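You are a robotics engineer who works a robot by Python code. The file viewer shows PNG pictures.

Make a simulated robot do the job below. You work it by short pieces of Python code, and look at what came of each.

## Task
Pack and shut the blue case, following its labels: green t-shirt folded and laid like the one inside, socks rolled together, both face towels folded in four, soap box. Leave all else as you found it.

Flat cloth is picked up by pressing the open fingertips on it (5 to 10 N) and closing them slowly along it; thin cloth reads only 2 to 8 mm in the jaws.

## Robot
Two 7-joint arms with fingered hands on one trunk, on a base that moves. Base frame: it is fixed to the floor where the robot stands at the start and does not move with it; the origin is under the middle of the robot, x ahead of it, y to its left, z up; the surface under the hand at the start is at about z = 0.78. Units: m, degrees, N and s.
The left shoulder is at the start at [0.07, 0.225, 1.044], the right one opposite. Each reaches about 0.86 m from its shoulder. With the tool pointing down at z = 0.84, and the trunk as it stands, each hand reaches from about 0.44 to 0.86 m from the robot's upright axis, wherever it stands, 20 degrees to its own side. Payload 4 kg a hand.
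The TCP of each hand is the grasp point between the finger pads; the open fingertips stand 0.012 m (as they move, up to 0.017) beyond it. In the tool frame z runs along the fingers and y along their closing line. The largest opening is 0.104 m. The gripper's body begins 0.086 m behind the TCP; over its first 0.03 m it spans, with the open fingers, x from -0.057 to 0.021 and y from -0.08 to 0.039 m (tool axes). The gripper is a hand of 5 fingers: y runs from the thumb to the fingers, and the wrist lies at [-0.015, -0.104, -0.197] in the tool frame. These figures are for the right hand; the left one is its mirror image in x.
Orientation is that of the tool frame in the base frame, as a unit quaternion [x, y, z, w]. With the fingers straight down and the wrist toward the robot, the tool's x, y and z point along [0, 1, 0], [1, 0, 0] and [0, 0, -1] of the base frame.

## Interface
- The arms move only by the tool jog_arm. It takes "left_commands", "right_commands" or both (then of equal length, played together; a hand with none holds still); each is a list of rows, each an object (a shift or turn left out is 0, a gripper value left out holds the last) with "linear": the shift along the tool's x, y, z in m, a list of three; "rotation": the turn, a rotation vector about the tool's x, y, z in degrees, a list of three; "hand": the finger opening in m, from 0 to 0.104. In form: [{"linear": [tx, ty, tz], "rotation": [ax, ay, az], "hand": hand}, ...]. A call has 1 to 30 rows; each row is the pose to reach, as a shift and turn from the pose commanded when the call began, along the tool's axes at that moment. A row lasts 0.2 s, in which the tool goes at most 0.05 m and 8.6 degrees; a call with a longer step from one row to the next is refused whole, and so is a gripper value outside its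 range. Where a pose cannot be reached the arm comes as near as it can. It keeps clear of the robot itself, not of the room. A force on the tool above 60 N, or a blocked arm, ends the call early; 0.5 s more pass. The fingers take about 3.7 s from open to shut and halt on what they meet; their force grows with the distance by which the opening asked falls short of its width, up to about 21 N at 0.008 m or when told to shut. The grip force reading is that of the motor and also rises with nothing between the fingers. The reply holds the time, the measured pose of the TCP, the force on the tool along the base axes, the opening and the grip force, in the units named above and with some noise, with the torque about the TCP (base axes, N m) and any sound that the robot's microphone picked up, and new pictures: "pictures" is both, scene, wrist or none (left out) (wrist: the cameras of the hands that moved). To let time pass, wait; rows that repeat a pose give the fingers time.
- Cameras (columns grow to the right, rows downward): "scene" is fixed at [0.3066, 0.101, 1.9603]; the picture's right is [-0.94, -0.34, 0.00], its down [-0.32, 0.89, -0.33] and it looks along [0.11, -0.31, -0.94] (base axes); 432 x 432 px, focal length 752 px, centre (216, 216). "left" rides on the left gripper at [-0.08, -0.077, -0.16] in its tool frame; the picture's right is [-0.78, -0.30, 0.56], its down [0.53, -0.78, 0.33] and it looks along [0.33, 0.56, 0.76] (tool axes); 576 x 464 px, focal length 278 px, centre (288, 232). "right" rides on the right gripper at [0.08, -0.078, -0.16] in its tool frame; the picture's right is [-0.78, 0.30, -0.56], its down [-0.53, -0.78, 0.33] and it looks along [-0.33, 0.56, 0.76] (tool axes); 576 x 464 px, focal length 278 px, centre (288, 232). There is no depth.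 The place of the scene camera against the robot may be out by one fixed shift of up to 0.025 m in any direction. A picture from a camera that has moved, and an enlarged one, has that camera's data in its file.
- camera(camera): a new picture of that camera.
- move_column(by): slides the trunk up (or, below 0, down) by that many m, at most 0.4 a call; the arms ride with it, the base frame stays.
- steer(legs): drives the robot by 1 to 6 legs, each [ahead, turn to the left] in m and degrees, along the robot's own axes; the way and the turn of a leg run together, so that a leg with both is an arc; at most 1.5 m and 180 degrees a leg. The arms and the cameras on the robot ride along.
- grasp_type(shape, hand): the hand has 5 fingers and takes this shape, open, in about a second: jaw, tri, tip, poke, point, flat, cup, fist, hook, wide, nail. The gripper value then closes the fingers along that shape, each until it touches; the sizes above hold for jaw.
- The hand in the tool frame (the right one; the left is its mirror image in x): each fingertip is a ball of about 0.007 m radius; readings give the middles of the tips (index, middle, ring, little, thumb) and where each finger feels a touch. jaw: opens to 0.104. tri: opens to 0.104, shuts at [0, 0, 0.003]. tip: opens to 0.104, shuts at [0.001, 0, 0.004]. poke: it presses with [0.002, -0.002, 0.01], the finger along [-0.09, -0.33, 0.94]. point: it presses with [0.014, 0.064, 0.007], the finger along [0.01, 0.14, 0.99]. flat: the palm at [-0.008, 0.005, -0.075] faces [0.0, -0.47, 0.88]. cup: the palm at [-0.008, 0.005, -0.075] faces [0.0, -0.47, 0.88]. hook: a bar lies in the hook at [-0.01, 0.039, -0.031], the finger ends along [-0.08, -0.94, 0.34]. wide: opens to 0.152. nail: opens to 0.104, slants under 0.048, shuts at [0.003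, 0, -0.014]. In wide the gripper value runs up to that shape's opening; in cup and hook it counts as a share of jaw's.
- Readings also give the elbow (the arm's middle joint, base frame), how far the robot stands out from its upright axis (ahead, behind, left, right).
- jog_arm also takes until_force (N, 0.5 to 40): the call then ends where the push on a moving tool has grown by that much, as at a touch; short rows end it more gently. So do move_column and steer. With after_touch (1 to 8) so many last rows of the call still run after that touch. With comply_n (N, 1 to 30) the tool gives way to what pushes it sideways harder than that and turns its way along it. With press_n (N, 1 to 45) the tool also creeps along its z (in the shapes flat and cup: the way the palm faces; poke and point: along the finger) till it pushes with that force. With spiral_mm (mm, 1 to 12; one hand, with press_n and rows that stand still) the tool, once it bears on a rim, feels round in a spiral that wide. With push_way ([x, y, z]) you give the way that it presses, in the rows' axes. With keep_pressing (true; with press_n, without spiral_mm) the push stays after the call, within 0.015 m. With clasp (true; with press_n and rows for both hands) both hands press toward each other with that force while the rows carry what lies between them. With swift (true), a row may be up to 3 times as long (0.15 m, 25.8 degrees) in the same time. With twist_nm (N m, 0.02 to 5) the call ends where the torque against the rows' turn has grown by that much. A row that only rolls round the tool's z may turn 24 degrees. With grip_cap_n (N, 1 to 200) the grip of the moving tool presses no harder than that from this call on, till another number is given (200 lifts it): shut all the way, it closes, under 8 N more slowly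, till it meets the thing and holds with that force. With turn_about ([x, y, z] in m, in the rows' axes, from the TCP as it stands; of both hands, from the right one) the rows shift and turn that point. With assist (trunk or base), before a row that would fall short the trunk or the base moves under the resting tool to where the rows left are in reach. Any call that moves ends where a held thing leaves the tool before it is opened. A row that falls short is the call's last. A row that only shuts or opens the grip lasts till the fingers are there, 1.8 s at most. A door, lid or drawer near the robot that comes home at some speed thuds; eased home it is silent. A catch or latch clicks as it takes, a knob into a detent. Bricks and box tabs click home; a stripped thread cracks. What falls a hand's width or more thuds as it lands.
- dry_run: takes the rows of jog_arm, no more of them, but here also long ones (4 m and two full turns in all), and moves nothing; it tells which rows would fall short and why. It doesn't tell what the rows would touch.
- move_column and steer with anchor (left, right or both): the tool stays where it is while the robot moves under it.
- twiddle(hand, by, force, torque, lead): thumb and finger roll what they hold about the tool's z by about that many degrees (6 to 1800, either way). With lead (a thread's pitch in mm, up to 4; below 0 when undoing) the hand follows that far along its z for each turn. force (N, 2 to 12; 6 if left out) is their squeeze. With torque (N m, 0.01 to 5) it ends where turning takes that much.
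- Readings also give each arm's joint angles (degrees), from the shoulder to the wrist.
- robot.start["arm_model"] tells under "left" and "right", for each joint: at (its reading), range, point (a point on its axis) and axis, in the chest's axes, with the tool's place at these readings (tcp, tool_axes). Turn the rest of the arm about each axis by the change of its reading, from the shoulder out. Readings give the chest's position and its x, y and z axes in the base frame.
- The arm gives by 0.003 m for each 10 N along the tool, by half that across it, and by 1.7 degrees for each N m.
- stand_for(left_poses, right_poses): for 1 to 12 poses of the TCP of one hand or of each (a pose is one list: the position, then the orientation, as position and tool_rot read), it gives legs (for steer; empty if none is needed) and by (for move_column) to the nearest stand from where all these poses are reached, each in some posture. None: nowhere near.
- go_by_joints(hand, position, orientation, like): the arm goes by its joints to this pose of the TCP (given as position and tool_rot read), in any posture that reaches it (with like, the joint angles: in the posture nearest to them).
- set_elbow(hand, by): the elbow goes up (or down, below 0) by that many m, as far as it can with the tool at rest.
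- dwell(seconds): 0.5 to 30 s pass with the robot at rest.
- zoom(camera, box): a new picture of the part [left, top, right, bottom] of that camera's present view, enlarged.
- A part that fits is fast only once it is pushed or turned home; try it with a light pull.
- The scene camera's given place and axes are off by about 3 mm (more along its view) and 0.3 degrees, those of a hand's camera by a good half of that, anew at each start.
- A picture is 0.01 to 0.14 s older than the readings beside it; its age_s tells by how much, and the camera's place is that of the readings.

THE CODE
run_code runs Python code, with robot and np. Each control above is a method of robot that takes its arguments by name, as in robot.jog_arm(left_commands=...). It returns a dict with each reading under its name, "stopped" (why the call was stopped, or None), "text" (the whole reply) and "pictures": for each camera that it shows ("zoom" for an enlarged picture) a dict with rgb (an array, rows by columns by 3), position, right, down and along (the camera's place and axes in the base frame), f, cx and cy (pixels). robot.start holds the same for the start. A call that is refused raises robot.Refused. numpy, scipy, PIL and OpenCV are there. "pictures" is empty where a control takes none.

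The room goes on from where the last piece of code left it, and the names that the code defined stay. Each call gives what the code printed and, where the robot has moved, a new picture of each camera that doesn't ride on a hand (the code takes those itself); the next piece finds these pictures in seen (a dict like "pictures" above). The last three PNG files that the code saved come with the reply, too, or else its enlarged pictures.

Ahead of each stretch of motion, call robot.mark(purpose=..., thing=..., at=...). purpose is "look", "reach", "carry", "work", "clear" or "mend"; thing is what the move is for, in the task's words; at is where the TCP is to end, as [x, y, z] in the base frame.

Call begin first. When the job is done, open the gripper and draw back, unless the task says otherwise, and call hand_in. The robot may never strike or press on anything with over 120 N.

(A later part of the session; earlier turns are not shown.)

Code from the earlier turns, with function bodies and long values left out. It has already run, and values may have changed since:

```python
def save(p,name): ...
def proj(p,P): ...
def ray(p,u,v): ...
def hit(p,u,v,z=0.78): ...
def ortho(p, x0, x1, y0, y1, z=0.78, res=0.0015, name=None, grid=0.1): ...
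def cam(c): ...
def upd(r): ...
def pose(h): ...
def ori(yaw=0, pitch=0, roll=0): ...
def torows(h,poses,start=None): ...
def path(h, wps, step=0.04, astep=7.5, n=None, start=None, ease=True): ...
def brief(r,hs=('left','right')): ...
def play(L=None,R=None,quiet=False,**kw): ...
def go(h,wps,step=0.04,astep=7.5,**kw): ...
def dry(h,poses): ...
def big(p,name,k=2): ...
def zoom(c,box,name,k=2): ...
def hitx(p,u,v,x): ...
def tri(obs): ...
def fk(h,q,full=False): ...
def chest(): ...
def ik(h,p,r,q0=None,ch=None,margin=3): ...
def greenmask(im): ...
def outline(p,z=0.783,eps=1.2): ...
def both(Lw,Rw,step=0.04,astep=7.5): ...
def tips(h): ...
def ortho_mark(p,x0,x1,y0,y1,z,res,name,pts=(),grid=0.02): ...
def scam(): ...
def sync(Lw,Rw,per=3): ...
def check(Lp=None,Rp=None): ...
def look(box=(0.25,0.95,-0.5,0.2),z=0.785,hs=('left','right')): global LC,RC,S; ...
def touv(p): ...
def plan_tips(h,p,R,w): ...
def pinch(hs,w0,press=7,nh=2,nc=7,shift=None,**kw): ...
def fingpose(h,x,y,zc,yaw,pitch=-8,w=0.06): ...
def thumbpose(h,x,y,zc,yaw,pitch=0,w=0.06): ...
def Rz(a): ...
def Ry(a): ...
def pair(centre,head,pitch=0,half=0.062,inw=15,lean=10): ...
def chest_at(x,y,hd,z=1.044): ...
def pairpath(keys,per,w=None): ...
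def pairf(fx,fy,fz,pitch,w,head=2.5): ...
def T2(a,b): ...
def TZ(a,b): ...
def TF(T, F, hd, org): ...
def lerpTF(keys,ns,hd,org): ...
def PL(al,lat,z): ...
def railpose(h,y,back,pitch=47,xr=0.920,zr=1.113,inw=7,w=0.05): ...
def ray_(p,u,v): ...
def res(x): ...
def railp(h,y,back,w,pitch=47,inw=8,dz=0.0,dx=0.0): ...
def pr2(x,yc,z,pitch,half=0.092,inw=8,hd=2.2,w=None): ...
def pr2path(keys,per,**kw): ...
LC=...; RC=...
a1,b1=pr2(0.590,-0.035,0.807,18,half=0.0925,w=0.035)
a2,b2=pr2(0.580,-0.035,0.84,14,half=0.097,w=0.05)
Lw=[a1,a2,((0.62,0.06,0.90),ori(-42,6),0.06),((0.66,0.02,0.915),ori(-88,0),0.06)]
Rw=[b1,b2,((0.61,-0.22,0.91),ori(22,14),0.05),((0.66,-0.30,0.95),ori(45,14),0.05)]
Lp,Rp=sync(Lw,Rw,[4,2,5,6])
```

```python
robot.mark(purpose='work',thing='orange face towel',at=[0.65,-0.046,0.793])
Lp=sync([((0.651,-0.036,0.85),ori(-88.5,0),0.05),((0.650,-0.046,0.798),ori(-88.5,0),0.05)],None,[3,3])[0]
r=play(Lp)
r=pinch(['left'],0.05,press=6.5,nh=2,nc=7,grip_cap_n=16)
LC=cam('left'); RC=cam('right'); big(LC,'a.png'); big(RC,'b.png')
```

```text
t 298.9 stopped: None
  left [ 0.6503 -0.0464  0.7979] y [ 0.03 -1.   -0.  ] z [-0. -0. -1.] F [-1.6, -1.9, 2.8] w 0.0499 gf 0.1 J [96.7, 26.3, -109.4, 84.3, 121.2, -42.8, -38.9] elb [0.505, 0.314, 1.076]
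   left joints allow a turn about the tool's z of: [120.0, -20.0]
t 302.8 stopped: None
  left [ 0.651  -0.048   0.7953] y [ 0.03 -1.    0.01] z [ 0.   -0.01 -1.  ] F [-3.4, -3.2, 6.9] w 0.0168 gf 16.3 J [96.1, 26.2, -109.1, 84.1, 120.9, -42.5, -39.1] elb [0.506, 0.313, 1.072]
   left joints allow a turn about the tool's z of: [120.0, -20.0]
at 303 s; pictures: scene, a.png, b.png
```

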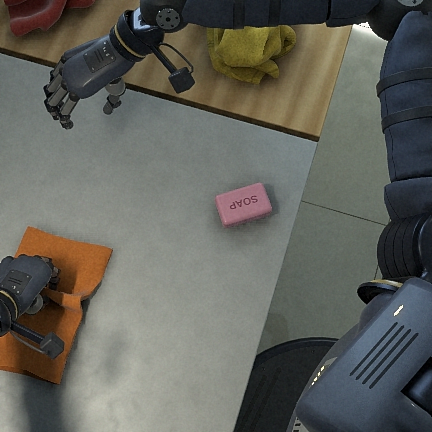

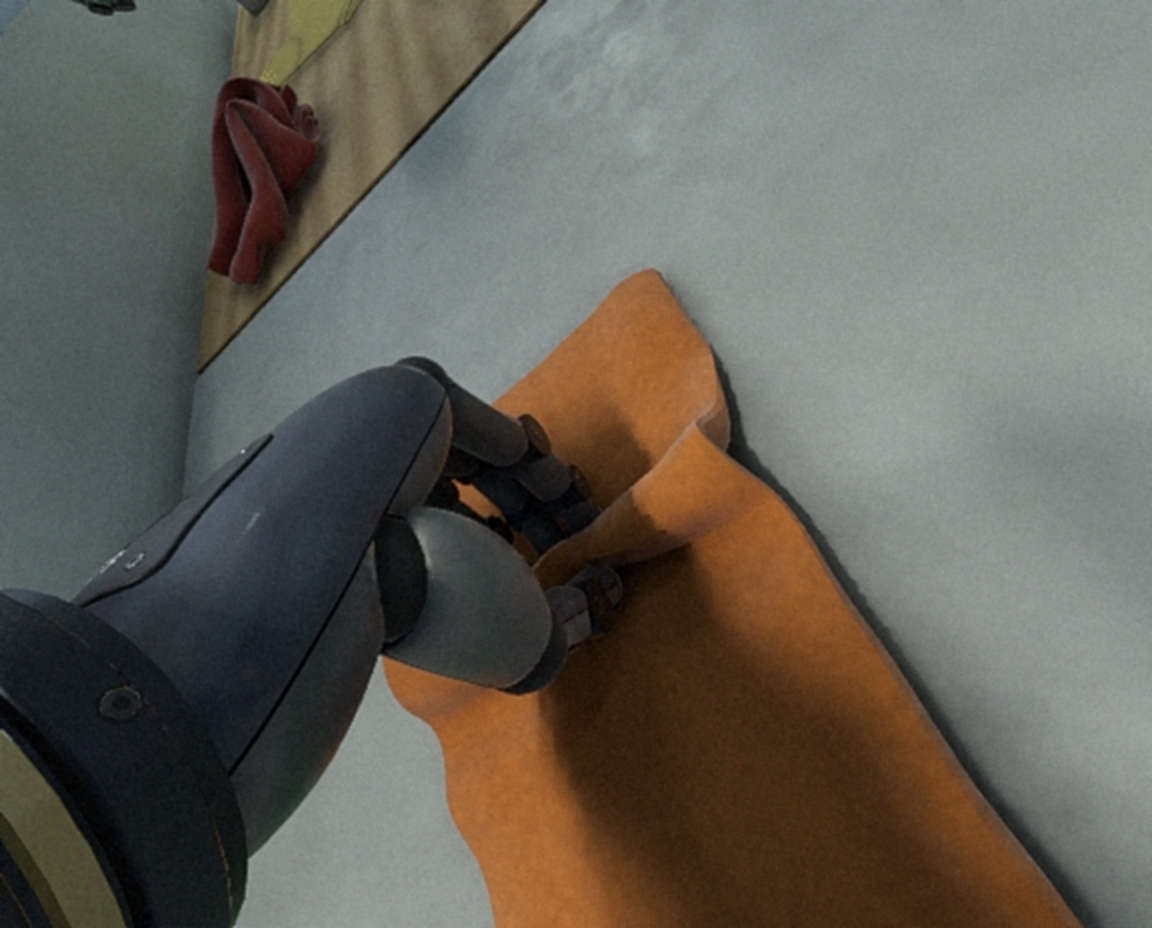

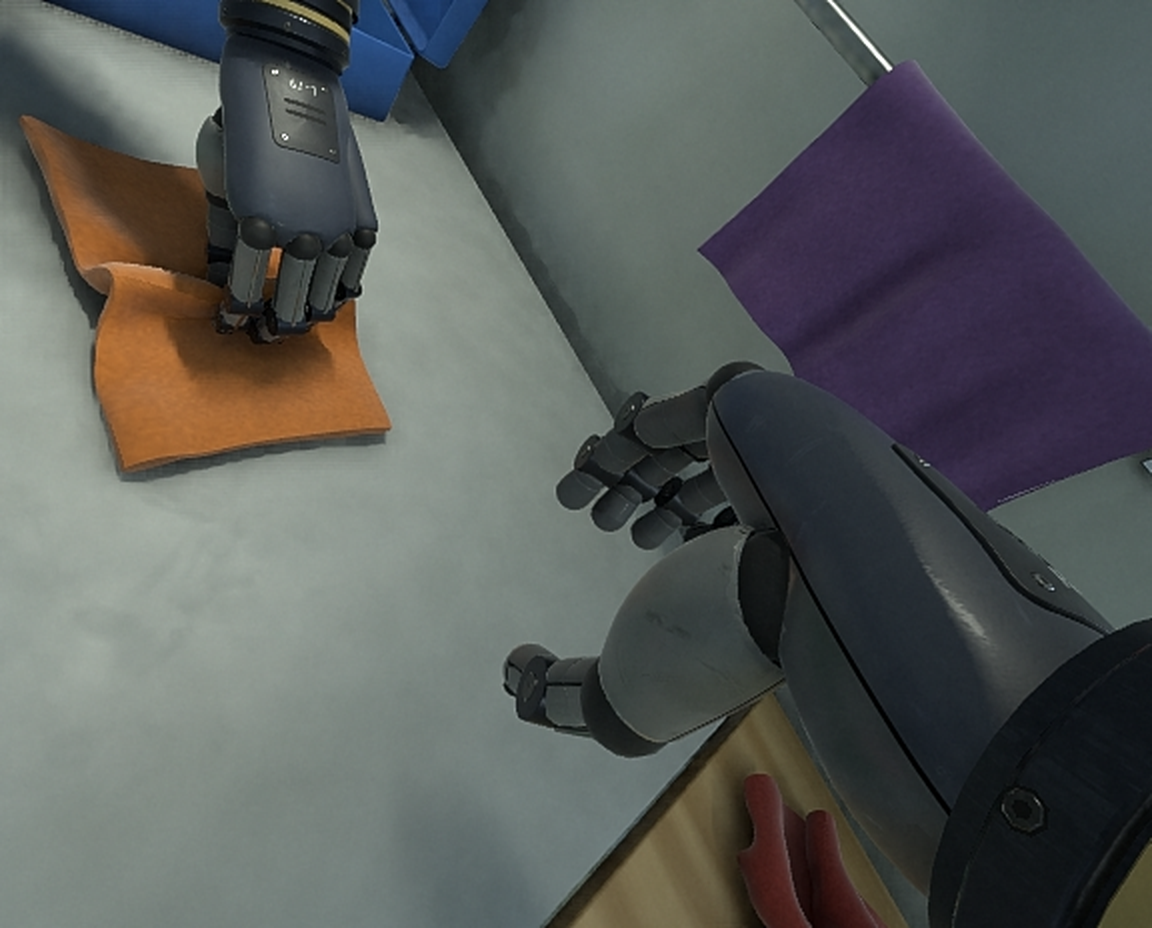

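```python
robot.mark(purpose='carry',thing='orange face towel',at=[0.735,0.61,0.81])
Lp=sync([((0.651,-0.046,0.87),ori(-88.5,0)),((0.652,-0.035,0.955),ori(-84,0))],None,[4,4])[0]
r=play(Lp)
LC=cam('left'); RC=cam('right'); big(LC,'a.png'); Z=zoom('right',[40,0,240,161],'b.png')
```

```text
t 305.0 stopped: None
  left [ 0.6516 -0.0341  0.9516] y [ 0.1  -0.99 -0.01] z [ 0.    0.01 -1.  ] F [-0.7, -2.0, 0.1] w 0.0108 gf 16.2 J [111.6, 28.7, -104.0, 85.0, 126.3, -55.7, -30.0] elb [0.483, 0.329, 1.151]
   left joints allow a turn about the tool's z of: [80.0, -130.0]
at 306 s; pictures: scene, a.png, b.png
```

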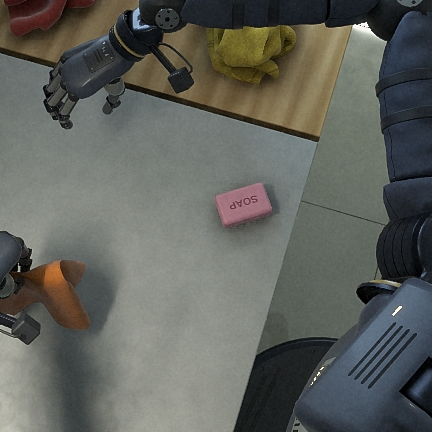

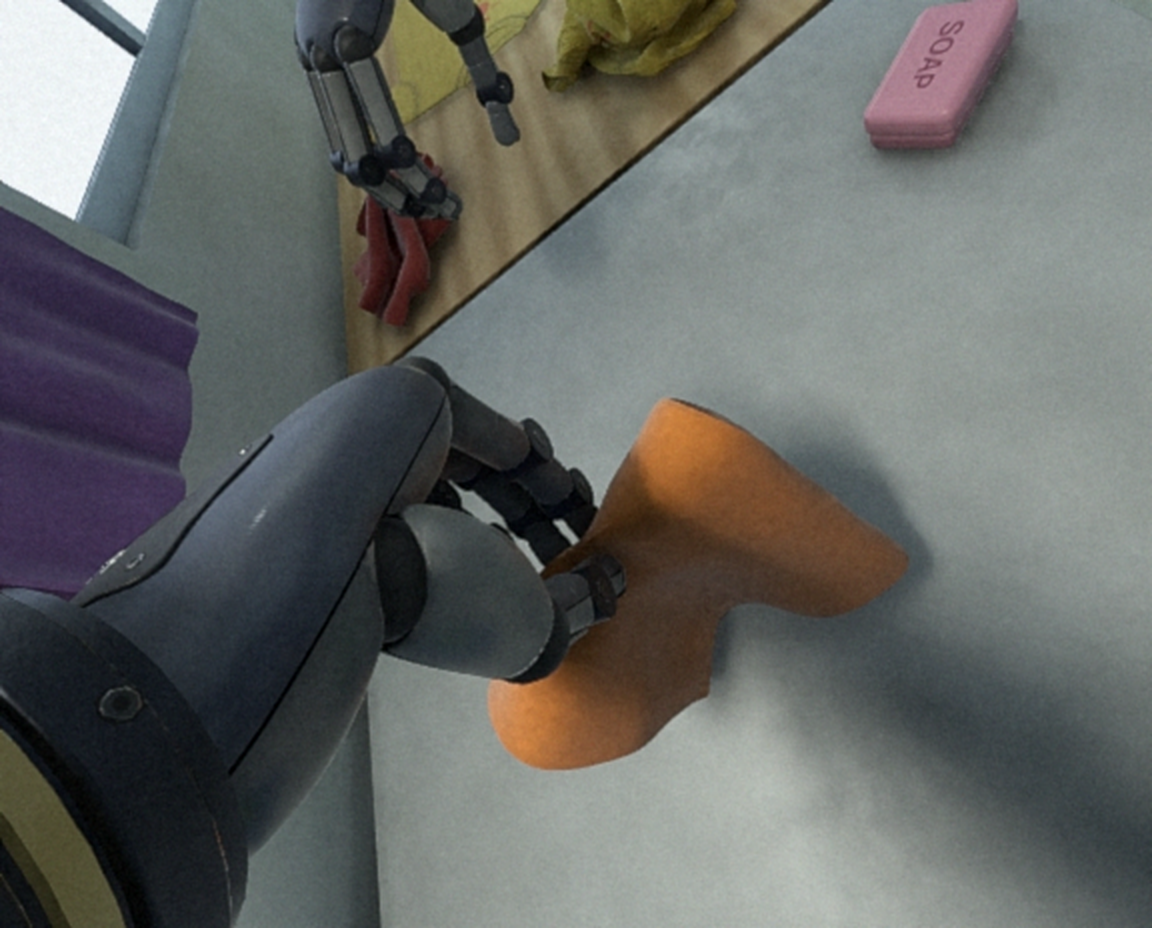

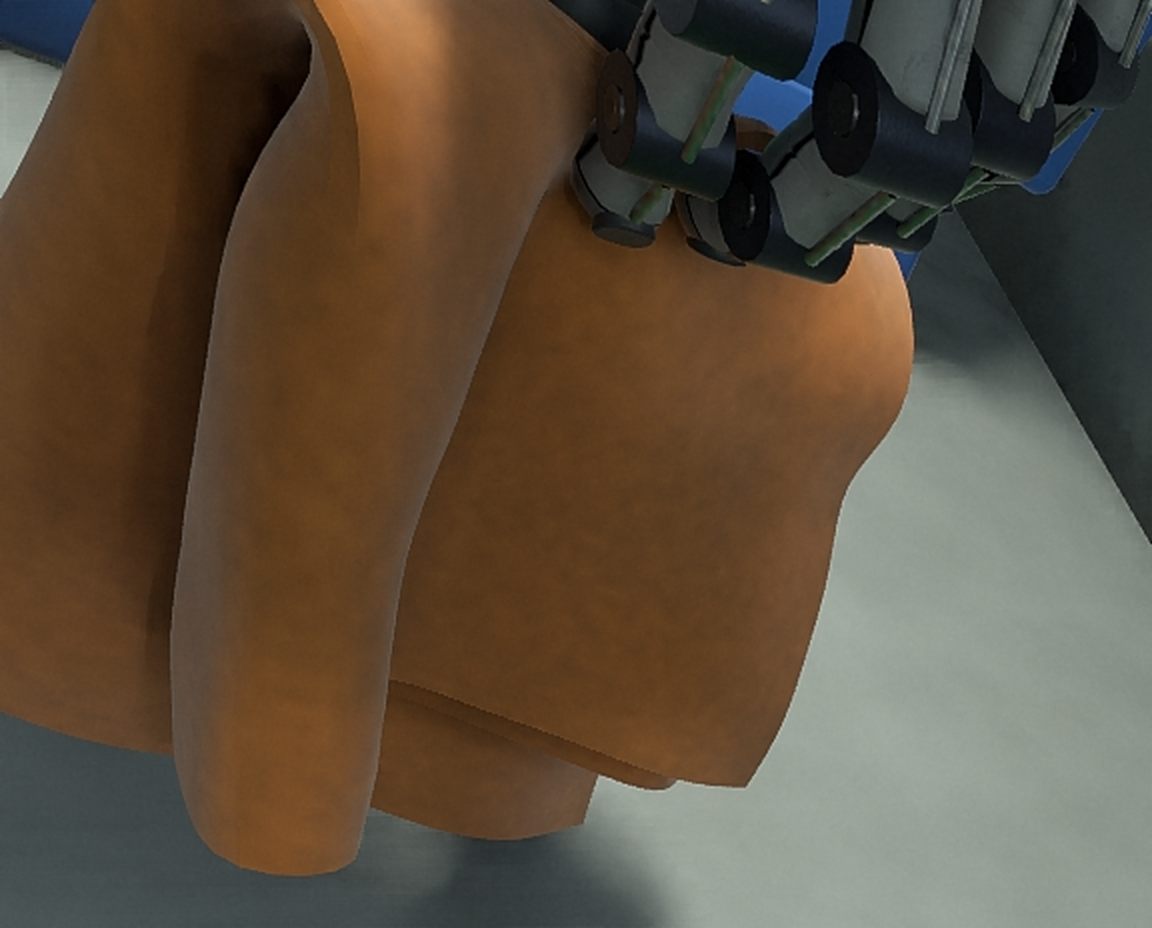

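```python
big(RC,'a.png'); Z3=zoom('scene',[0,235,110,345],'b.png')
for nm,v in {'thumb-half corner':[(LC,908/2,560/2),(Z3,0,0)]}.items(): pass
print(hit(LC,908/2,560/2,0.82),hit(LC,670/2,400/2,0.945),hit(LC,490/2,700/2,0.93),hit(LC,710/2,695/2,0.81))
```

```text
[ 0.56069401 -0.02687888  0.82      ] [ 0.6045697  -0.08267161  0.945     ] [ 0.72073154 -0.00986276  0.93      ] [ 6.75777653e-01 -1.76622315e-04  8.10000000e-01]
at 308 s; pictures: a.png, b.png
```

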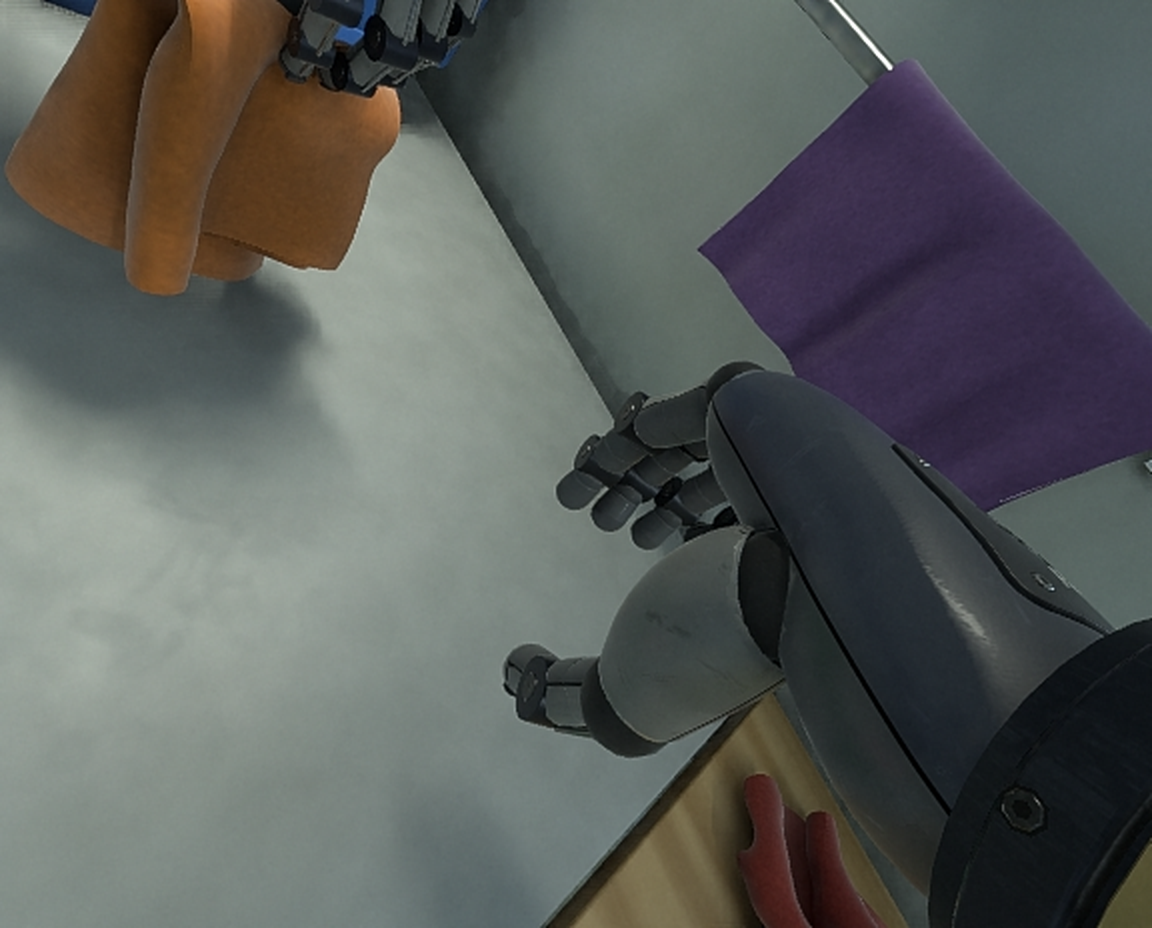

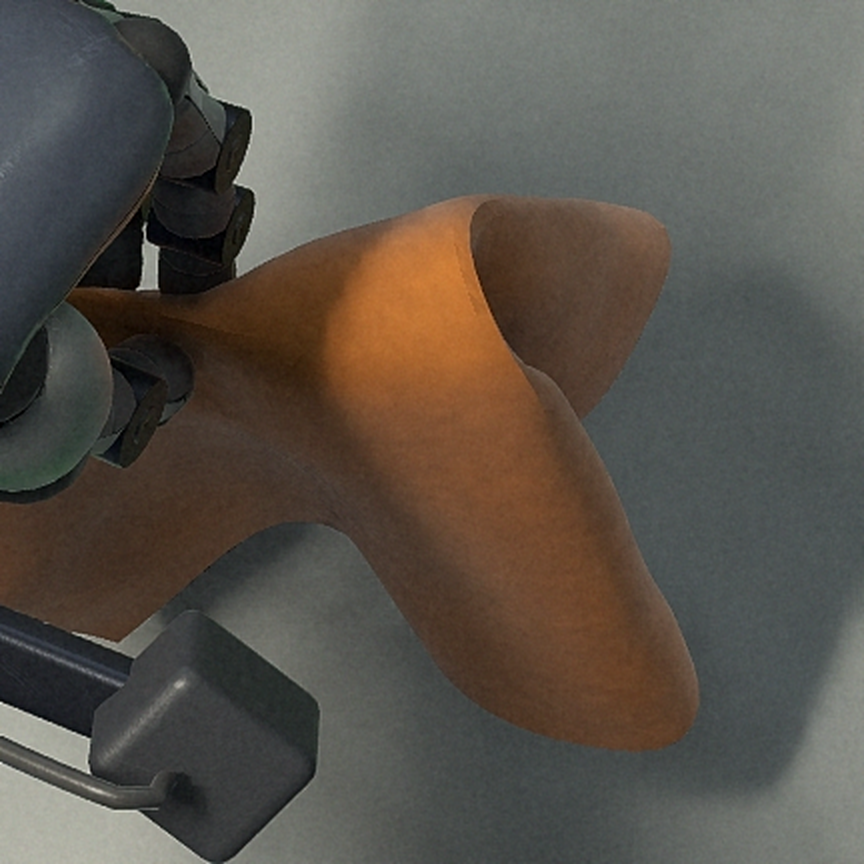

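```python
Lp=path('left',[((0.665,0.15,1.02),ori(-55,3)),((0.72,0.50,1.02),ori(-10,12)),((0.765,0.63,1.0),ori(2.5,16)),((0.785,0.635,0.95),ori(2.5,17))],step=0.04,astep=7)
for p,pt in[((0.815,0.635,0.918),18),((0.715,0.632,0.81),15)]:
    q,e,ea,el=ik('left',p,ori(2.5,pt),[70,70,-55,48,95,-41,-24]); print(np.round(q),round(e,1),np.round(el,2))
print(len(Lp))
if check(Lp):
    r=play(Lp)
    LC=cam('left'); RC=cam('right'); big(LC,'a.png')
```

```text
[ 82.  61. -56.  29.  92. -51. -35.] 0.0 [0.39 0.48 1.03]
[ 54.  84. -63.  63. 111. -31. -26.] 0.0 [0.27 0.54 1.02]
21
t 313.1 stopped: None
  left [0.7836 0.6349 0.9498] y [0.96 0.04 0.29] z [ 0.29  0.01 -0.96] F [-2.0, -1.1, -1.1] w 0.0046 gf 16.4 J [111.5, 69.5, -113.2, 41.8, 121.0, -44.1, -30.0] elb [0.349, 0.505, 1.087]
   left joints allow a turn about the tool's z of: [10.0, -100.0]
at 314 s; pictures: scene, a.png
```

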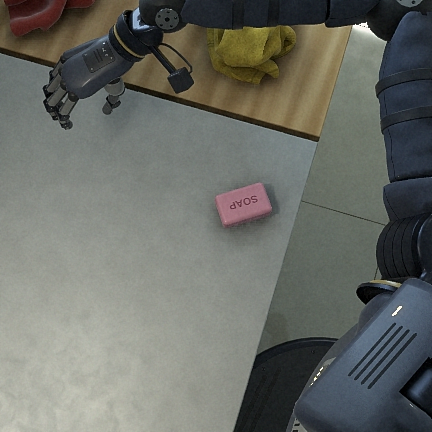

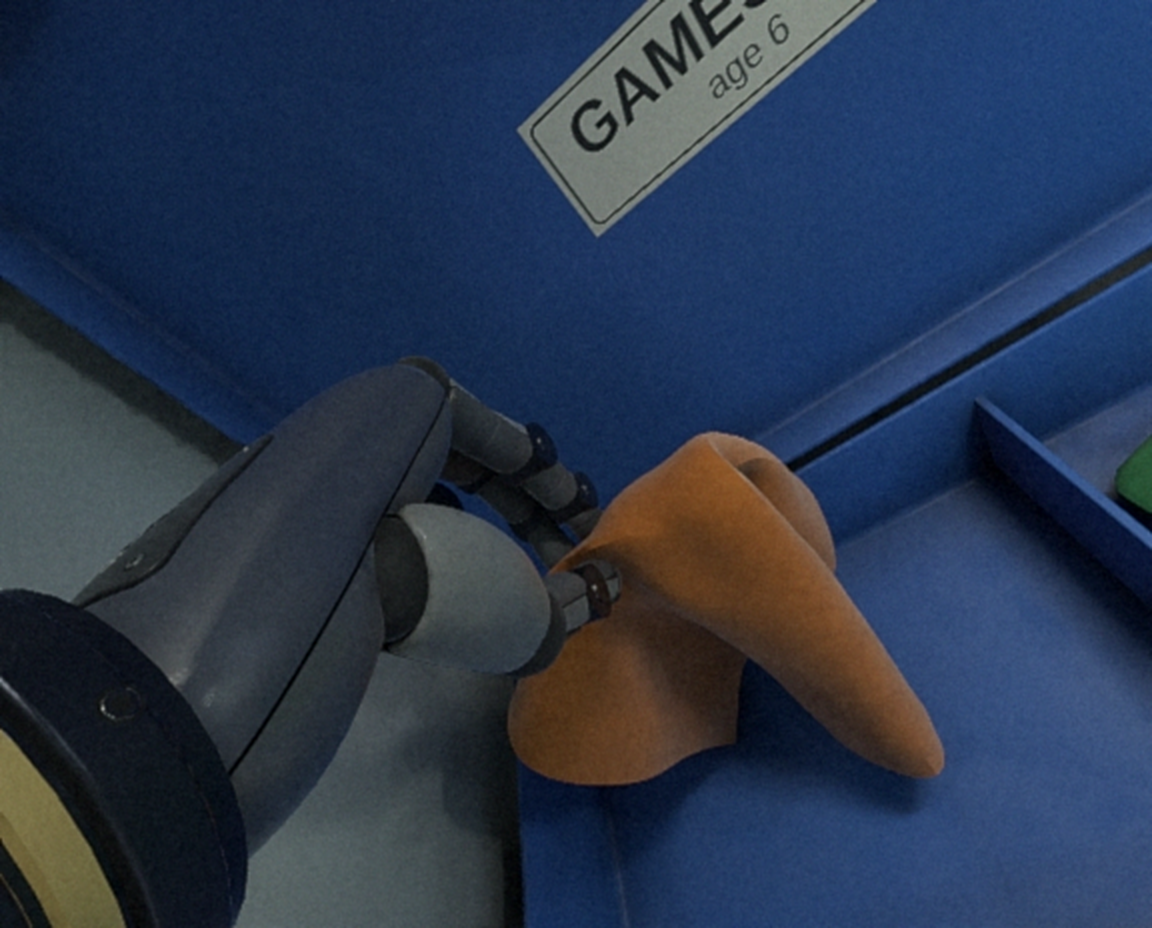

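```python
robot.mark(purpose='mend',thing='orange face towel',at=[0.60,0.06,0.805])
Lp=path('left',[((0.755,0.62,1.01),ori(2.5,14)),((0.73,0.35,1.02),ori(2.5,-2)),((0.765,0.10,1.0),ori(2.5,-16)),((0.775,0.055,0.945),ori(2.5,-18))],step=0.045,astep=7)
if check(Lp):
    r=play(Lp)
    LC=cam('left'); RC=cam('right'); big(LC,'a.png'); big(RC,'b.png')
```

```text
t 317.6 stopped: None
  left [0.7771 0.0546 0.9457] y [ 0.95  0.04 -0.3 ] z [-0.3  -0.02 -0.95] F [-1.0, 0.7, -0.7] w 0.0039 gf 16.4 J [114.7, 16.3, -117.2, 58.1, 106.6, -73.2, 46.4] elb [0.493, 0.2611, 1.171]
   left joints allow a turn about the tool's z of: [70.0, -50.0]
at 318 s; pictures: scene, a.png, b.png
```

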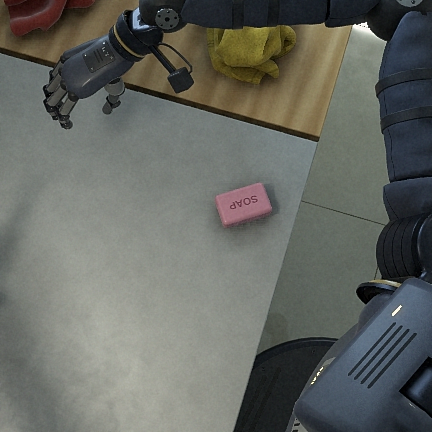

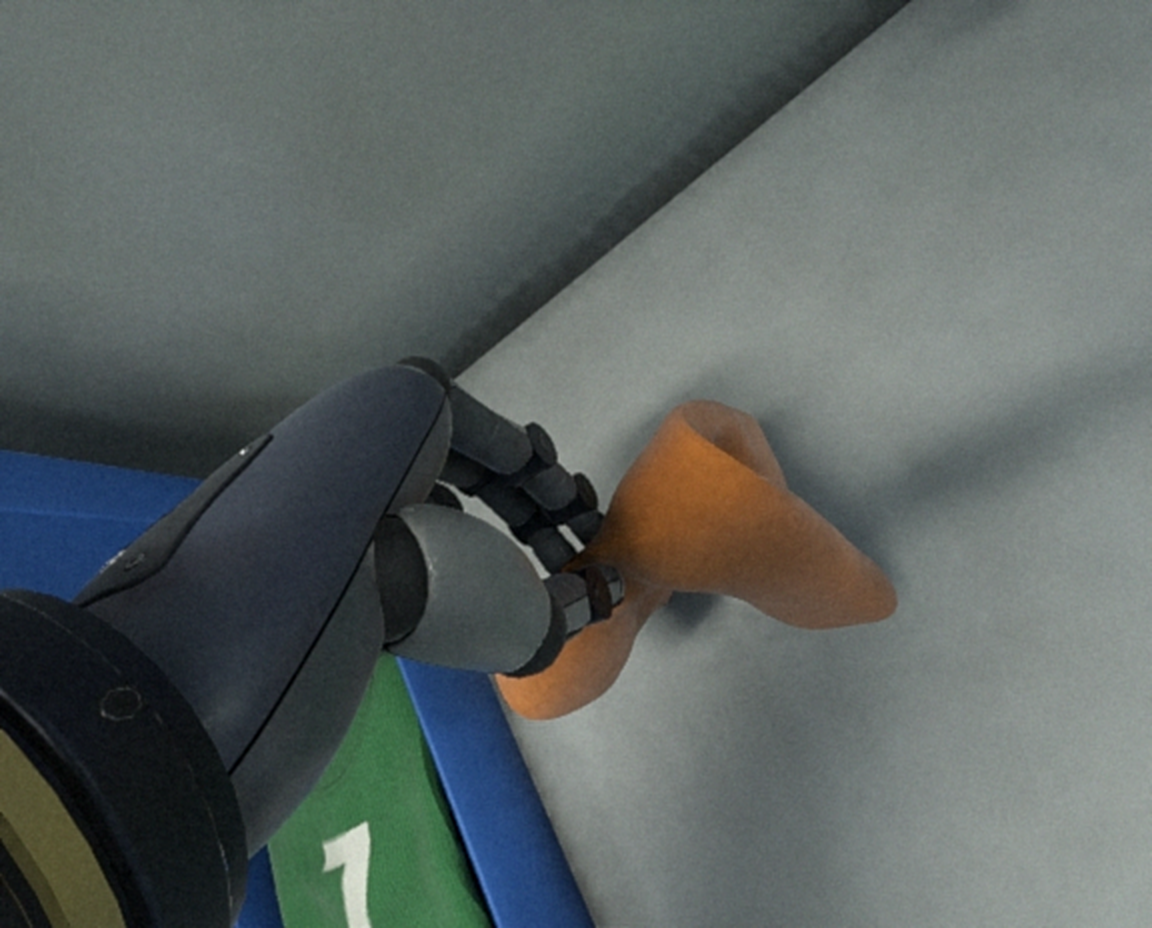

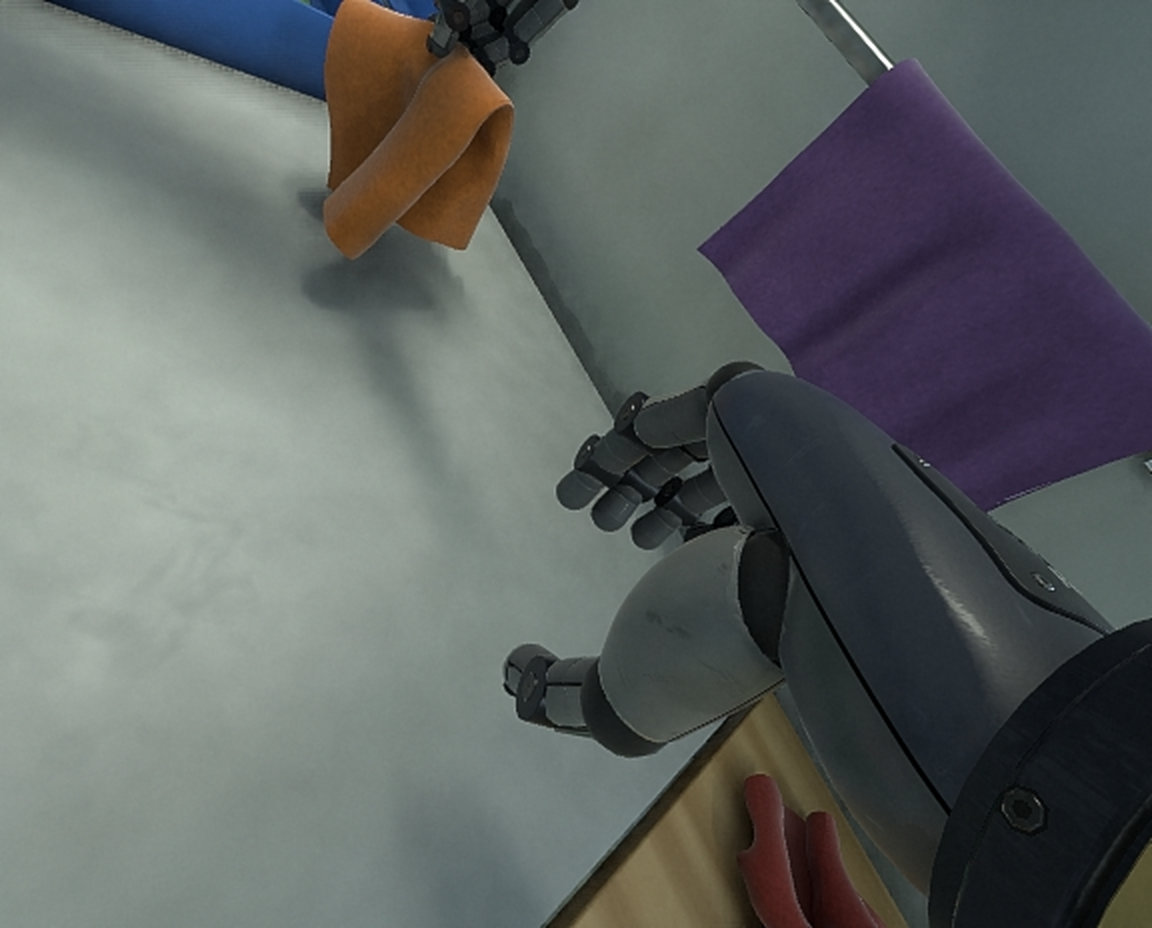

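```python
Z=zoom('right',[120,0,300,160],'a.png')
for nm,a,b in [('tube tip',(895,600),(350,255)),('ridge R',(683,412),(510,105)),('left end',(520,705),(345,8))]:
    q,e=tri([(LC,a[0]/2,a[1]/2),(RC,b[0]/2,b[1]/2)]); print(nm,np.round(q,4),e)
```

```text
tube tip [ 0.7163 -0.0266  0.8313] [0.0039, 0.0039]
ridge R [0.8002 0.0016 0.9528] [0.0046, 0.0046]
left end [0.7413 0.1287 0.9088] [0.002, 0.002]
at 319 s; pictures: a.png
```

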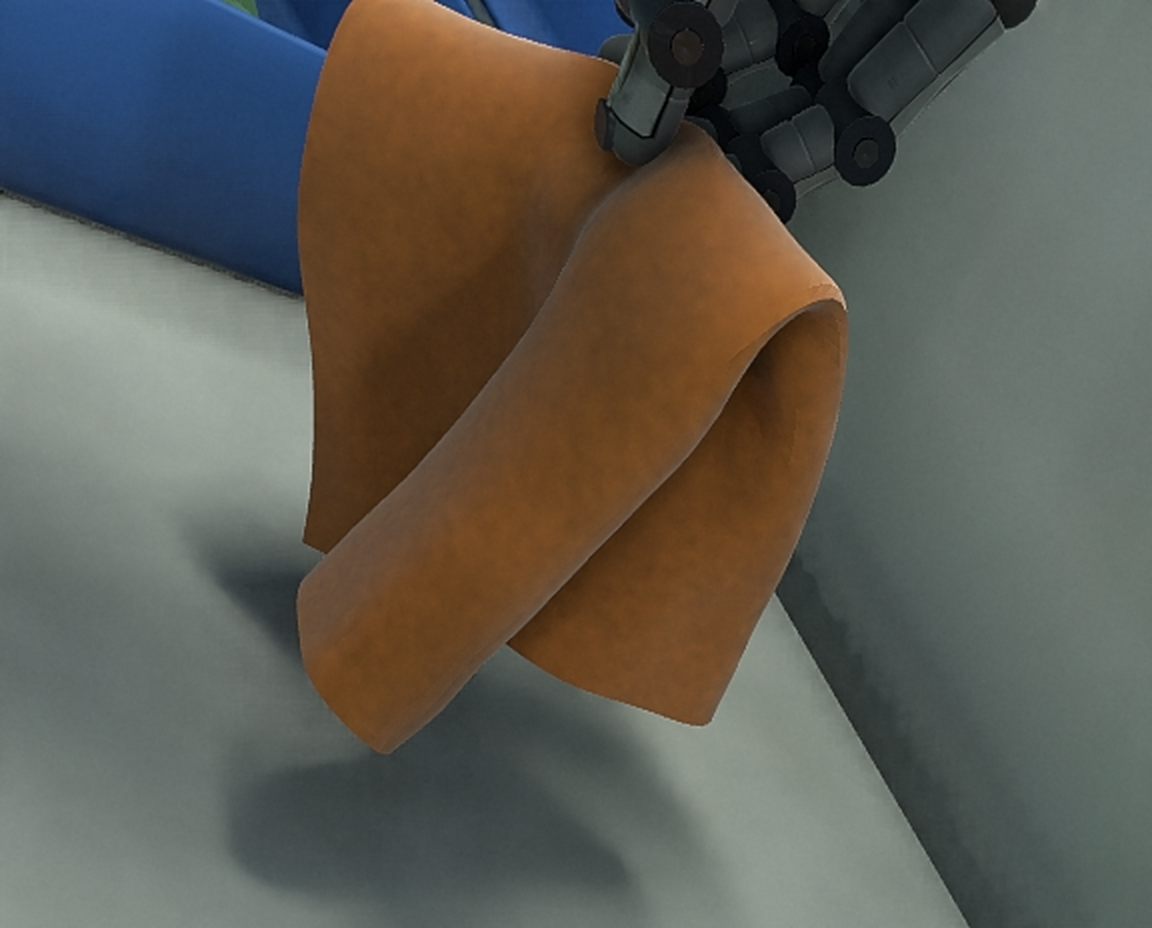

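```python
Lp=sync([((0.765,0.058,0.922),ori(10,-14)),((0.725,0.066,0.898),ori(22,-8)),((0.675,0.074,0.880),ori(28,-2))],None,[2,3,3])[0]
if check(Lp):
    r=play(Lp)
    LC=cam('left'); RC=cam('right'); big(LC,'a.png'); Z=zoom('right',[40,0,260,177],'b.png')
```

```text
t 321.5 stopped: None
  left [0.6753 0.0745 0.8806] y [ 0.88  0.47 -0.04] z [-0.03 -0.02 -1.  ] F [-1.6, -1.6, 0.1] w 0.0039 gf 15.7 J [122.4, 23.7, -125.2, 102.7, 80.9, -74.5, 110.6] elb [0.468, 0.306, 1.201]
   left joints allow a turn about the tool's z of: [230.0, -110.0]
at 322 s; pictures: scene, a.png, b.png
```

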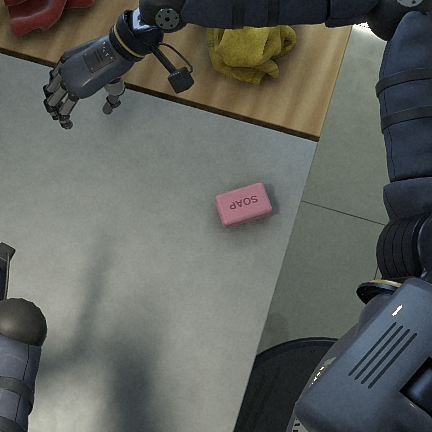

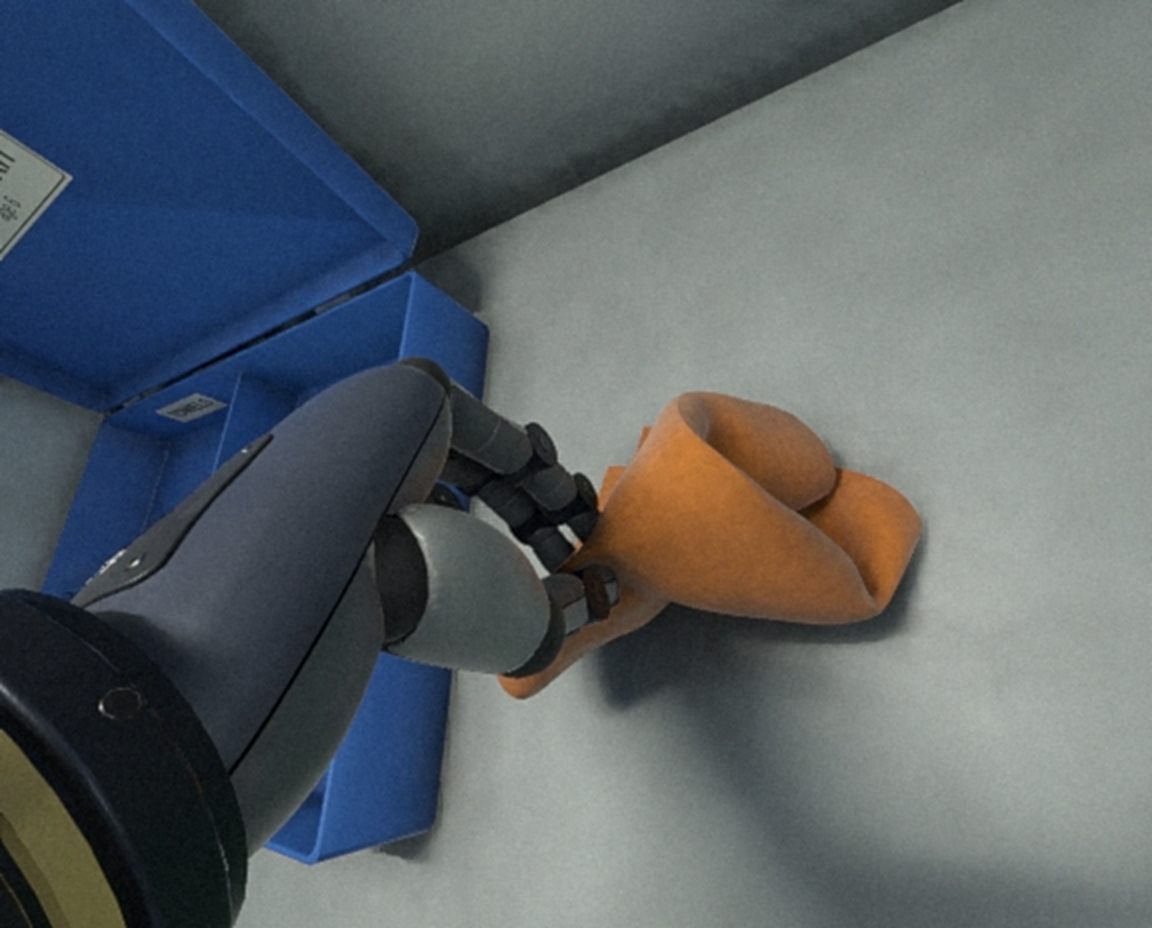

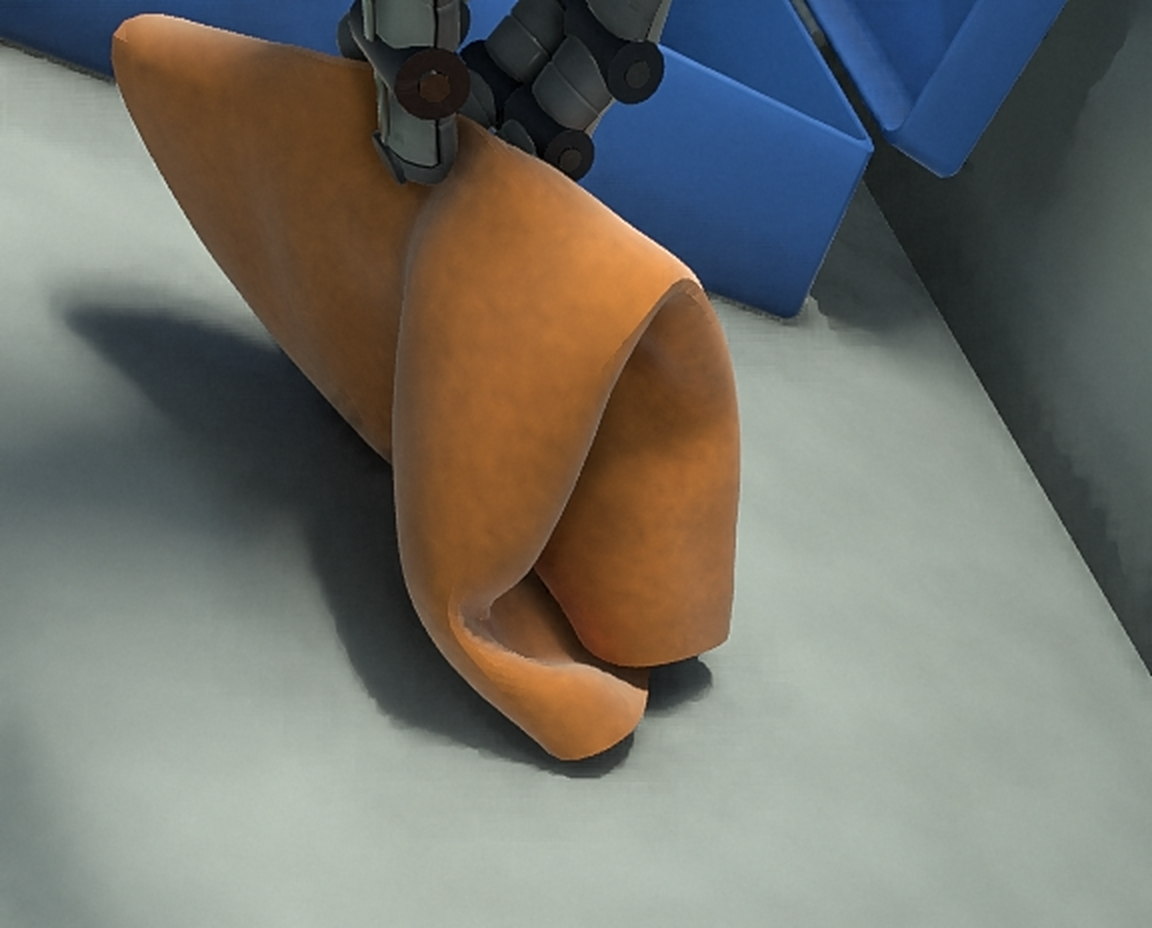

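```python
Lp=sync([((0.632,0.056,0.853),ori(26,2)),((0.592,0.040,0.824),ori(23,6)),((0.568,0.031,0.806),ori(21,9))],None,[3,3,2])[0]
if check(Lp):
    r=play(Lp)
    LC=cam('left'); RC=cam('right'); big(LC,'a.png'); Z=zoom('right',[0,20,200,181],'b.png')
```

```text
t 323.8 stopped: None
  left [0.568  0.0303 0.8069] y [0.92 0.36 0.16] z [ 0.15  0.06 -0.99] F [-0.2, -1.5, -0.6] w 0.0039 gf 16.5 J [113.6, 12.4, -124.5, 123.6, 61.8, -88.0, 141.3] elb [0.498, 0.24, 1.166]
   left joints allow a turn about the tool's z of: [90.0, -50.0]
at 324 s; pictures: scene, a.png, b.png
```

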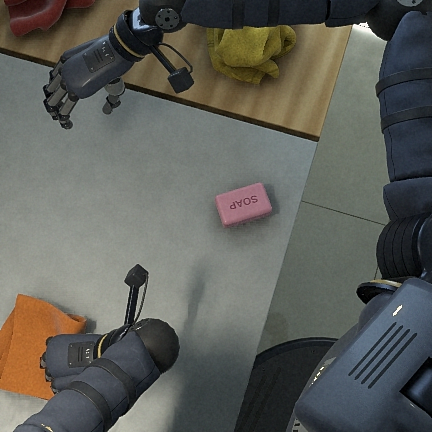

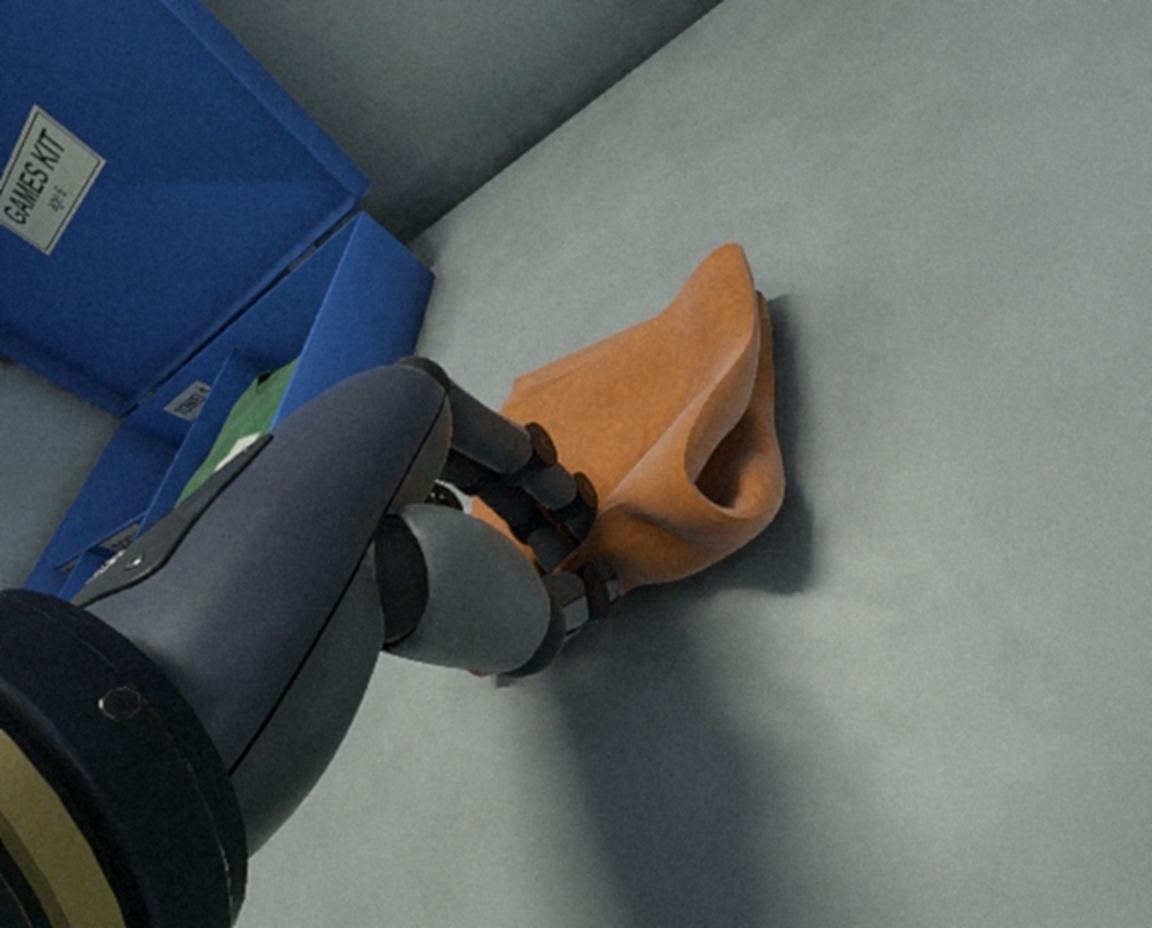

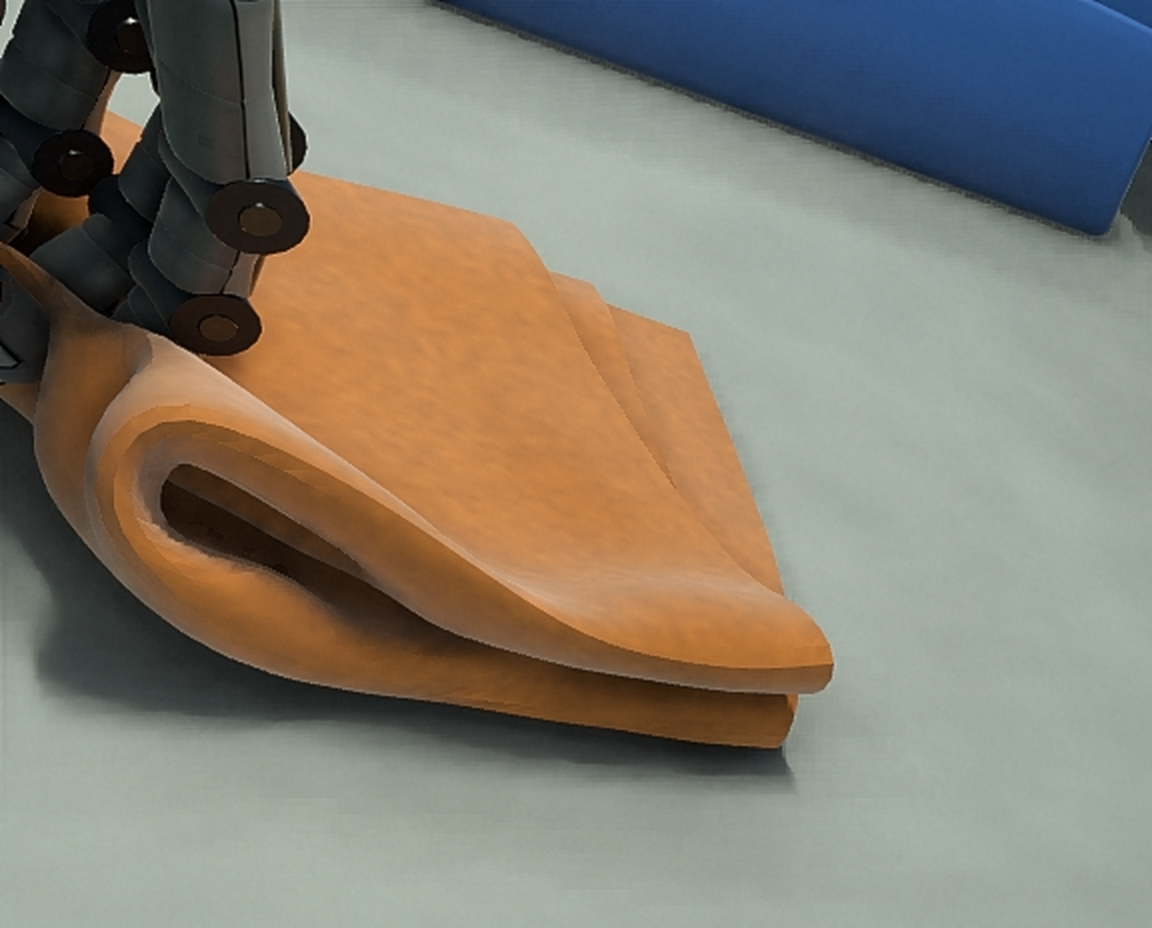

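```python
Lp=sync([((0.556,0.027,0.810),ori(21,8),0.035),((0.555,0.026,0.85),ori(20,4),0.055),((0.585,0.04,0.905),ori(16,0),0.08)],None,[4,2,4])[0]
if check(Lp):
    r=play(Lp)
    look(box=(0.50,0.76,-0.10,0.16),z=0.795)
    Z3=zoom('scene',[0,280,130,410],'c.png')
```

```text
t 326.9 stopped: None
  left [0.5848 0.0409 0.9026] y [ 0.96  0.27 -0.  ] z [-0. -0. -1.] F [-1.2, -0.1, 0.2] w 0.0801 gf 0.0 J [120.4, 27.4, -111.7, 120.8, 75.4, -84.7, 114.3] elb [0.467, 0.324, 1.192]
   left joints allow a turn about the tool's z of: [260.0, -100.0]
at 327 s; pictures: scene, a.png, b.png, c.png
```

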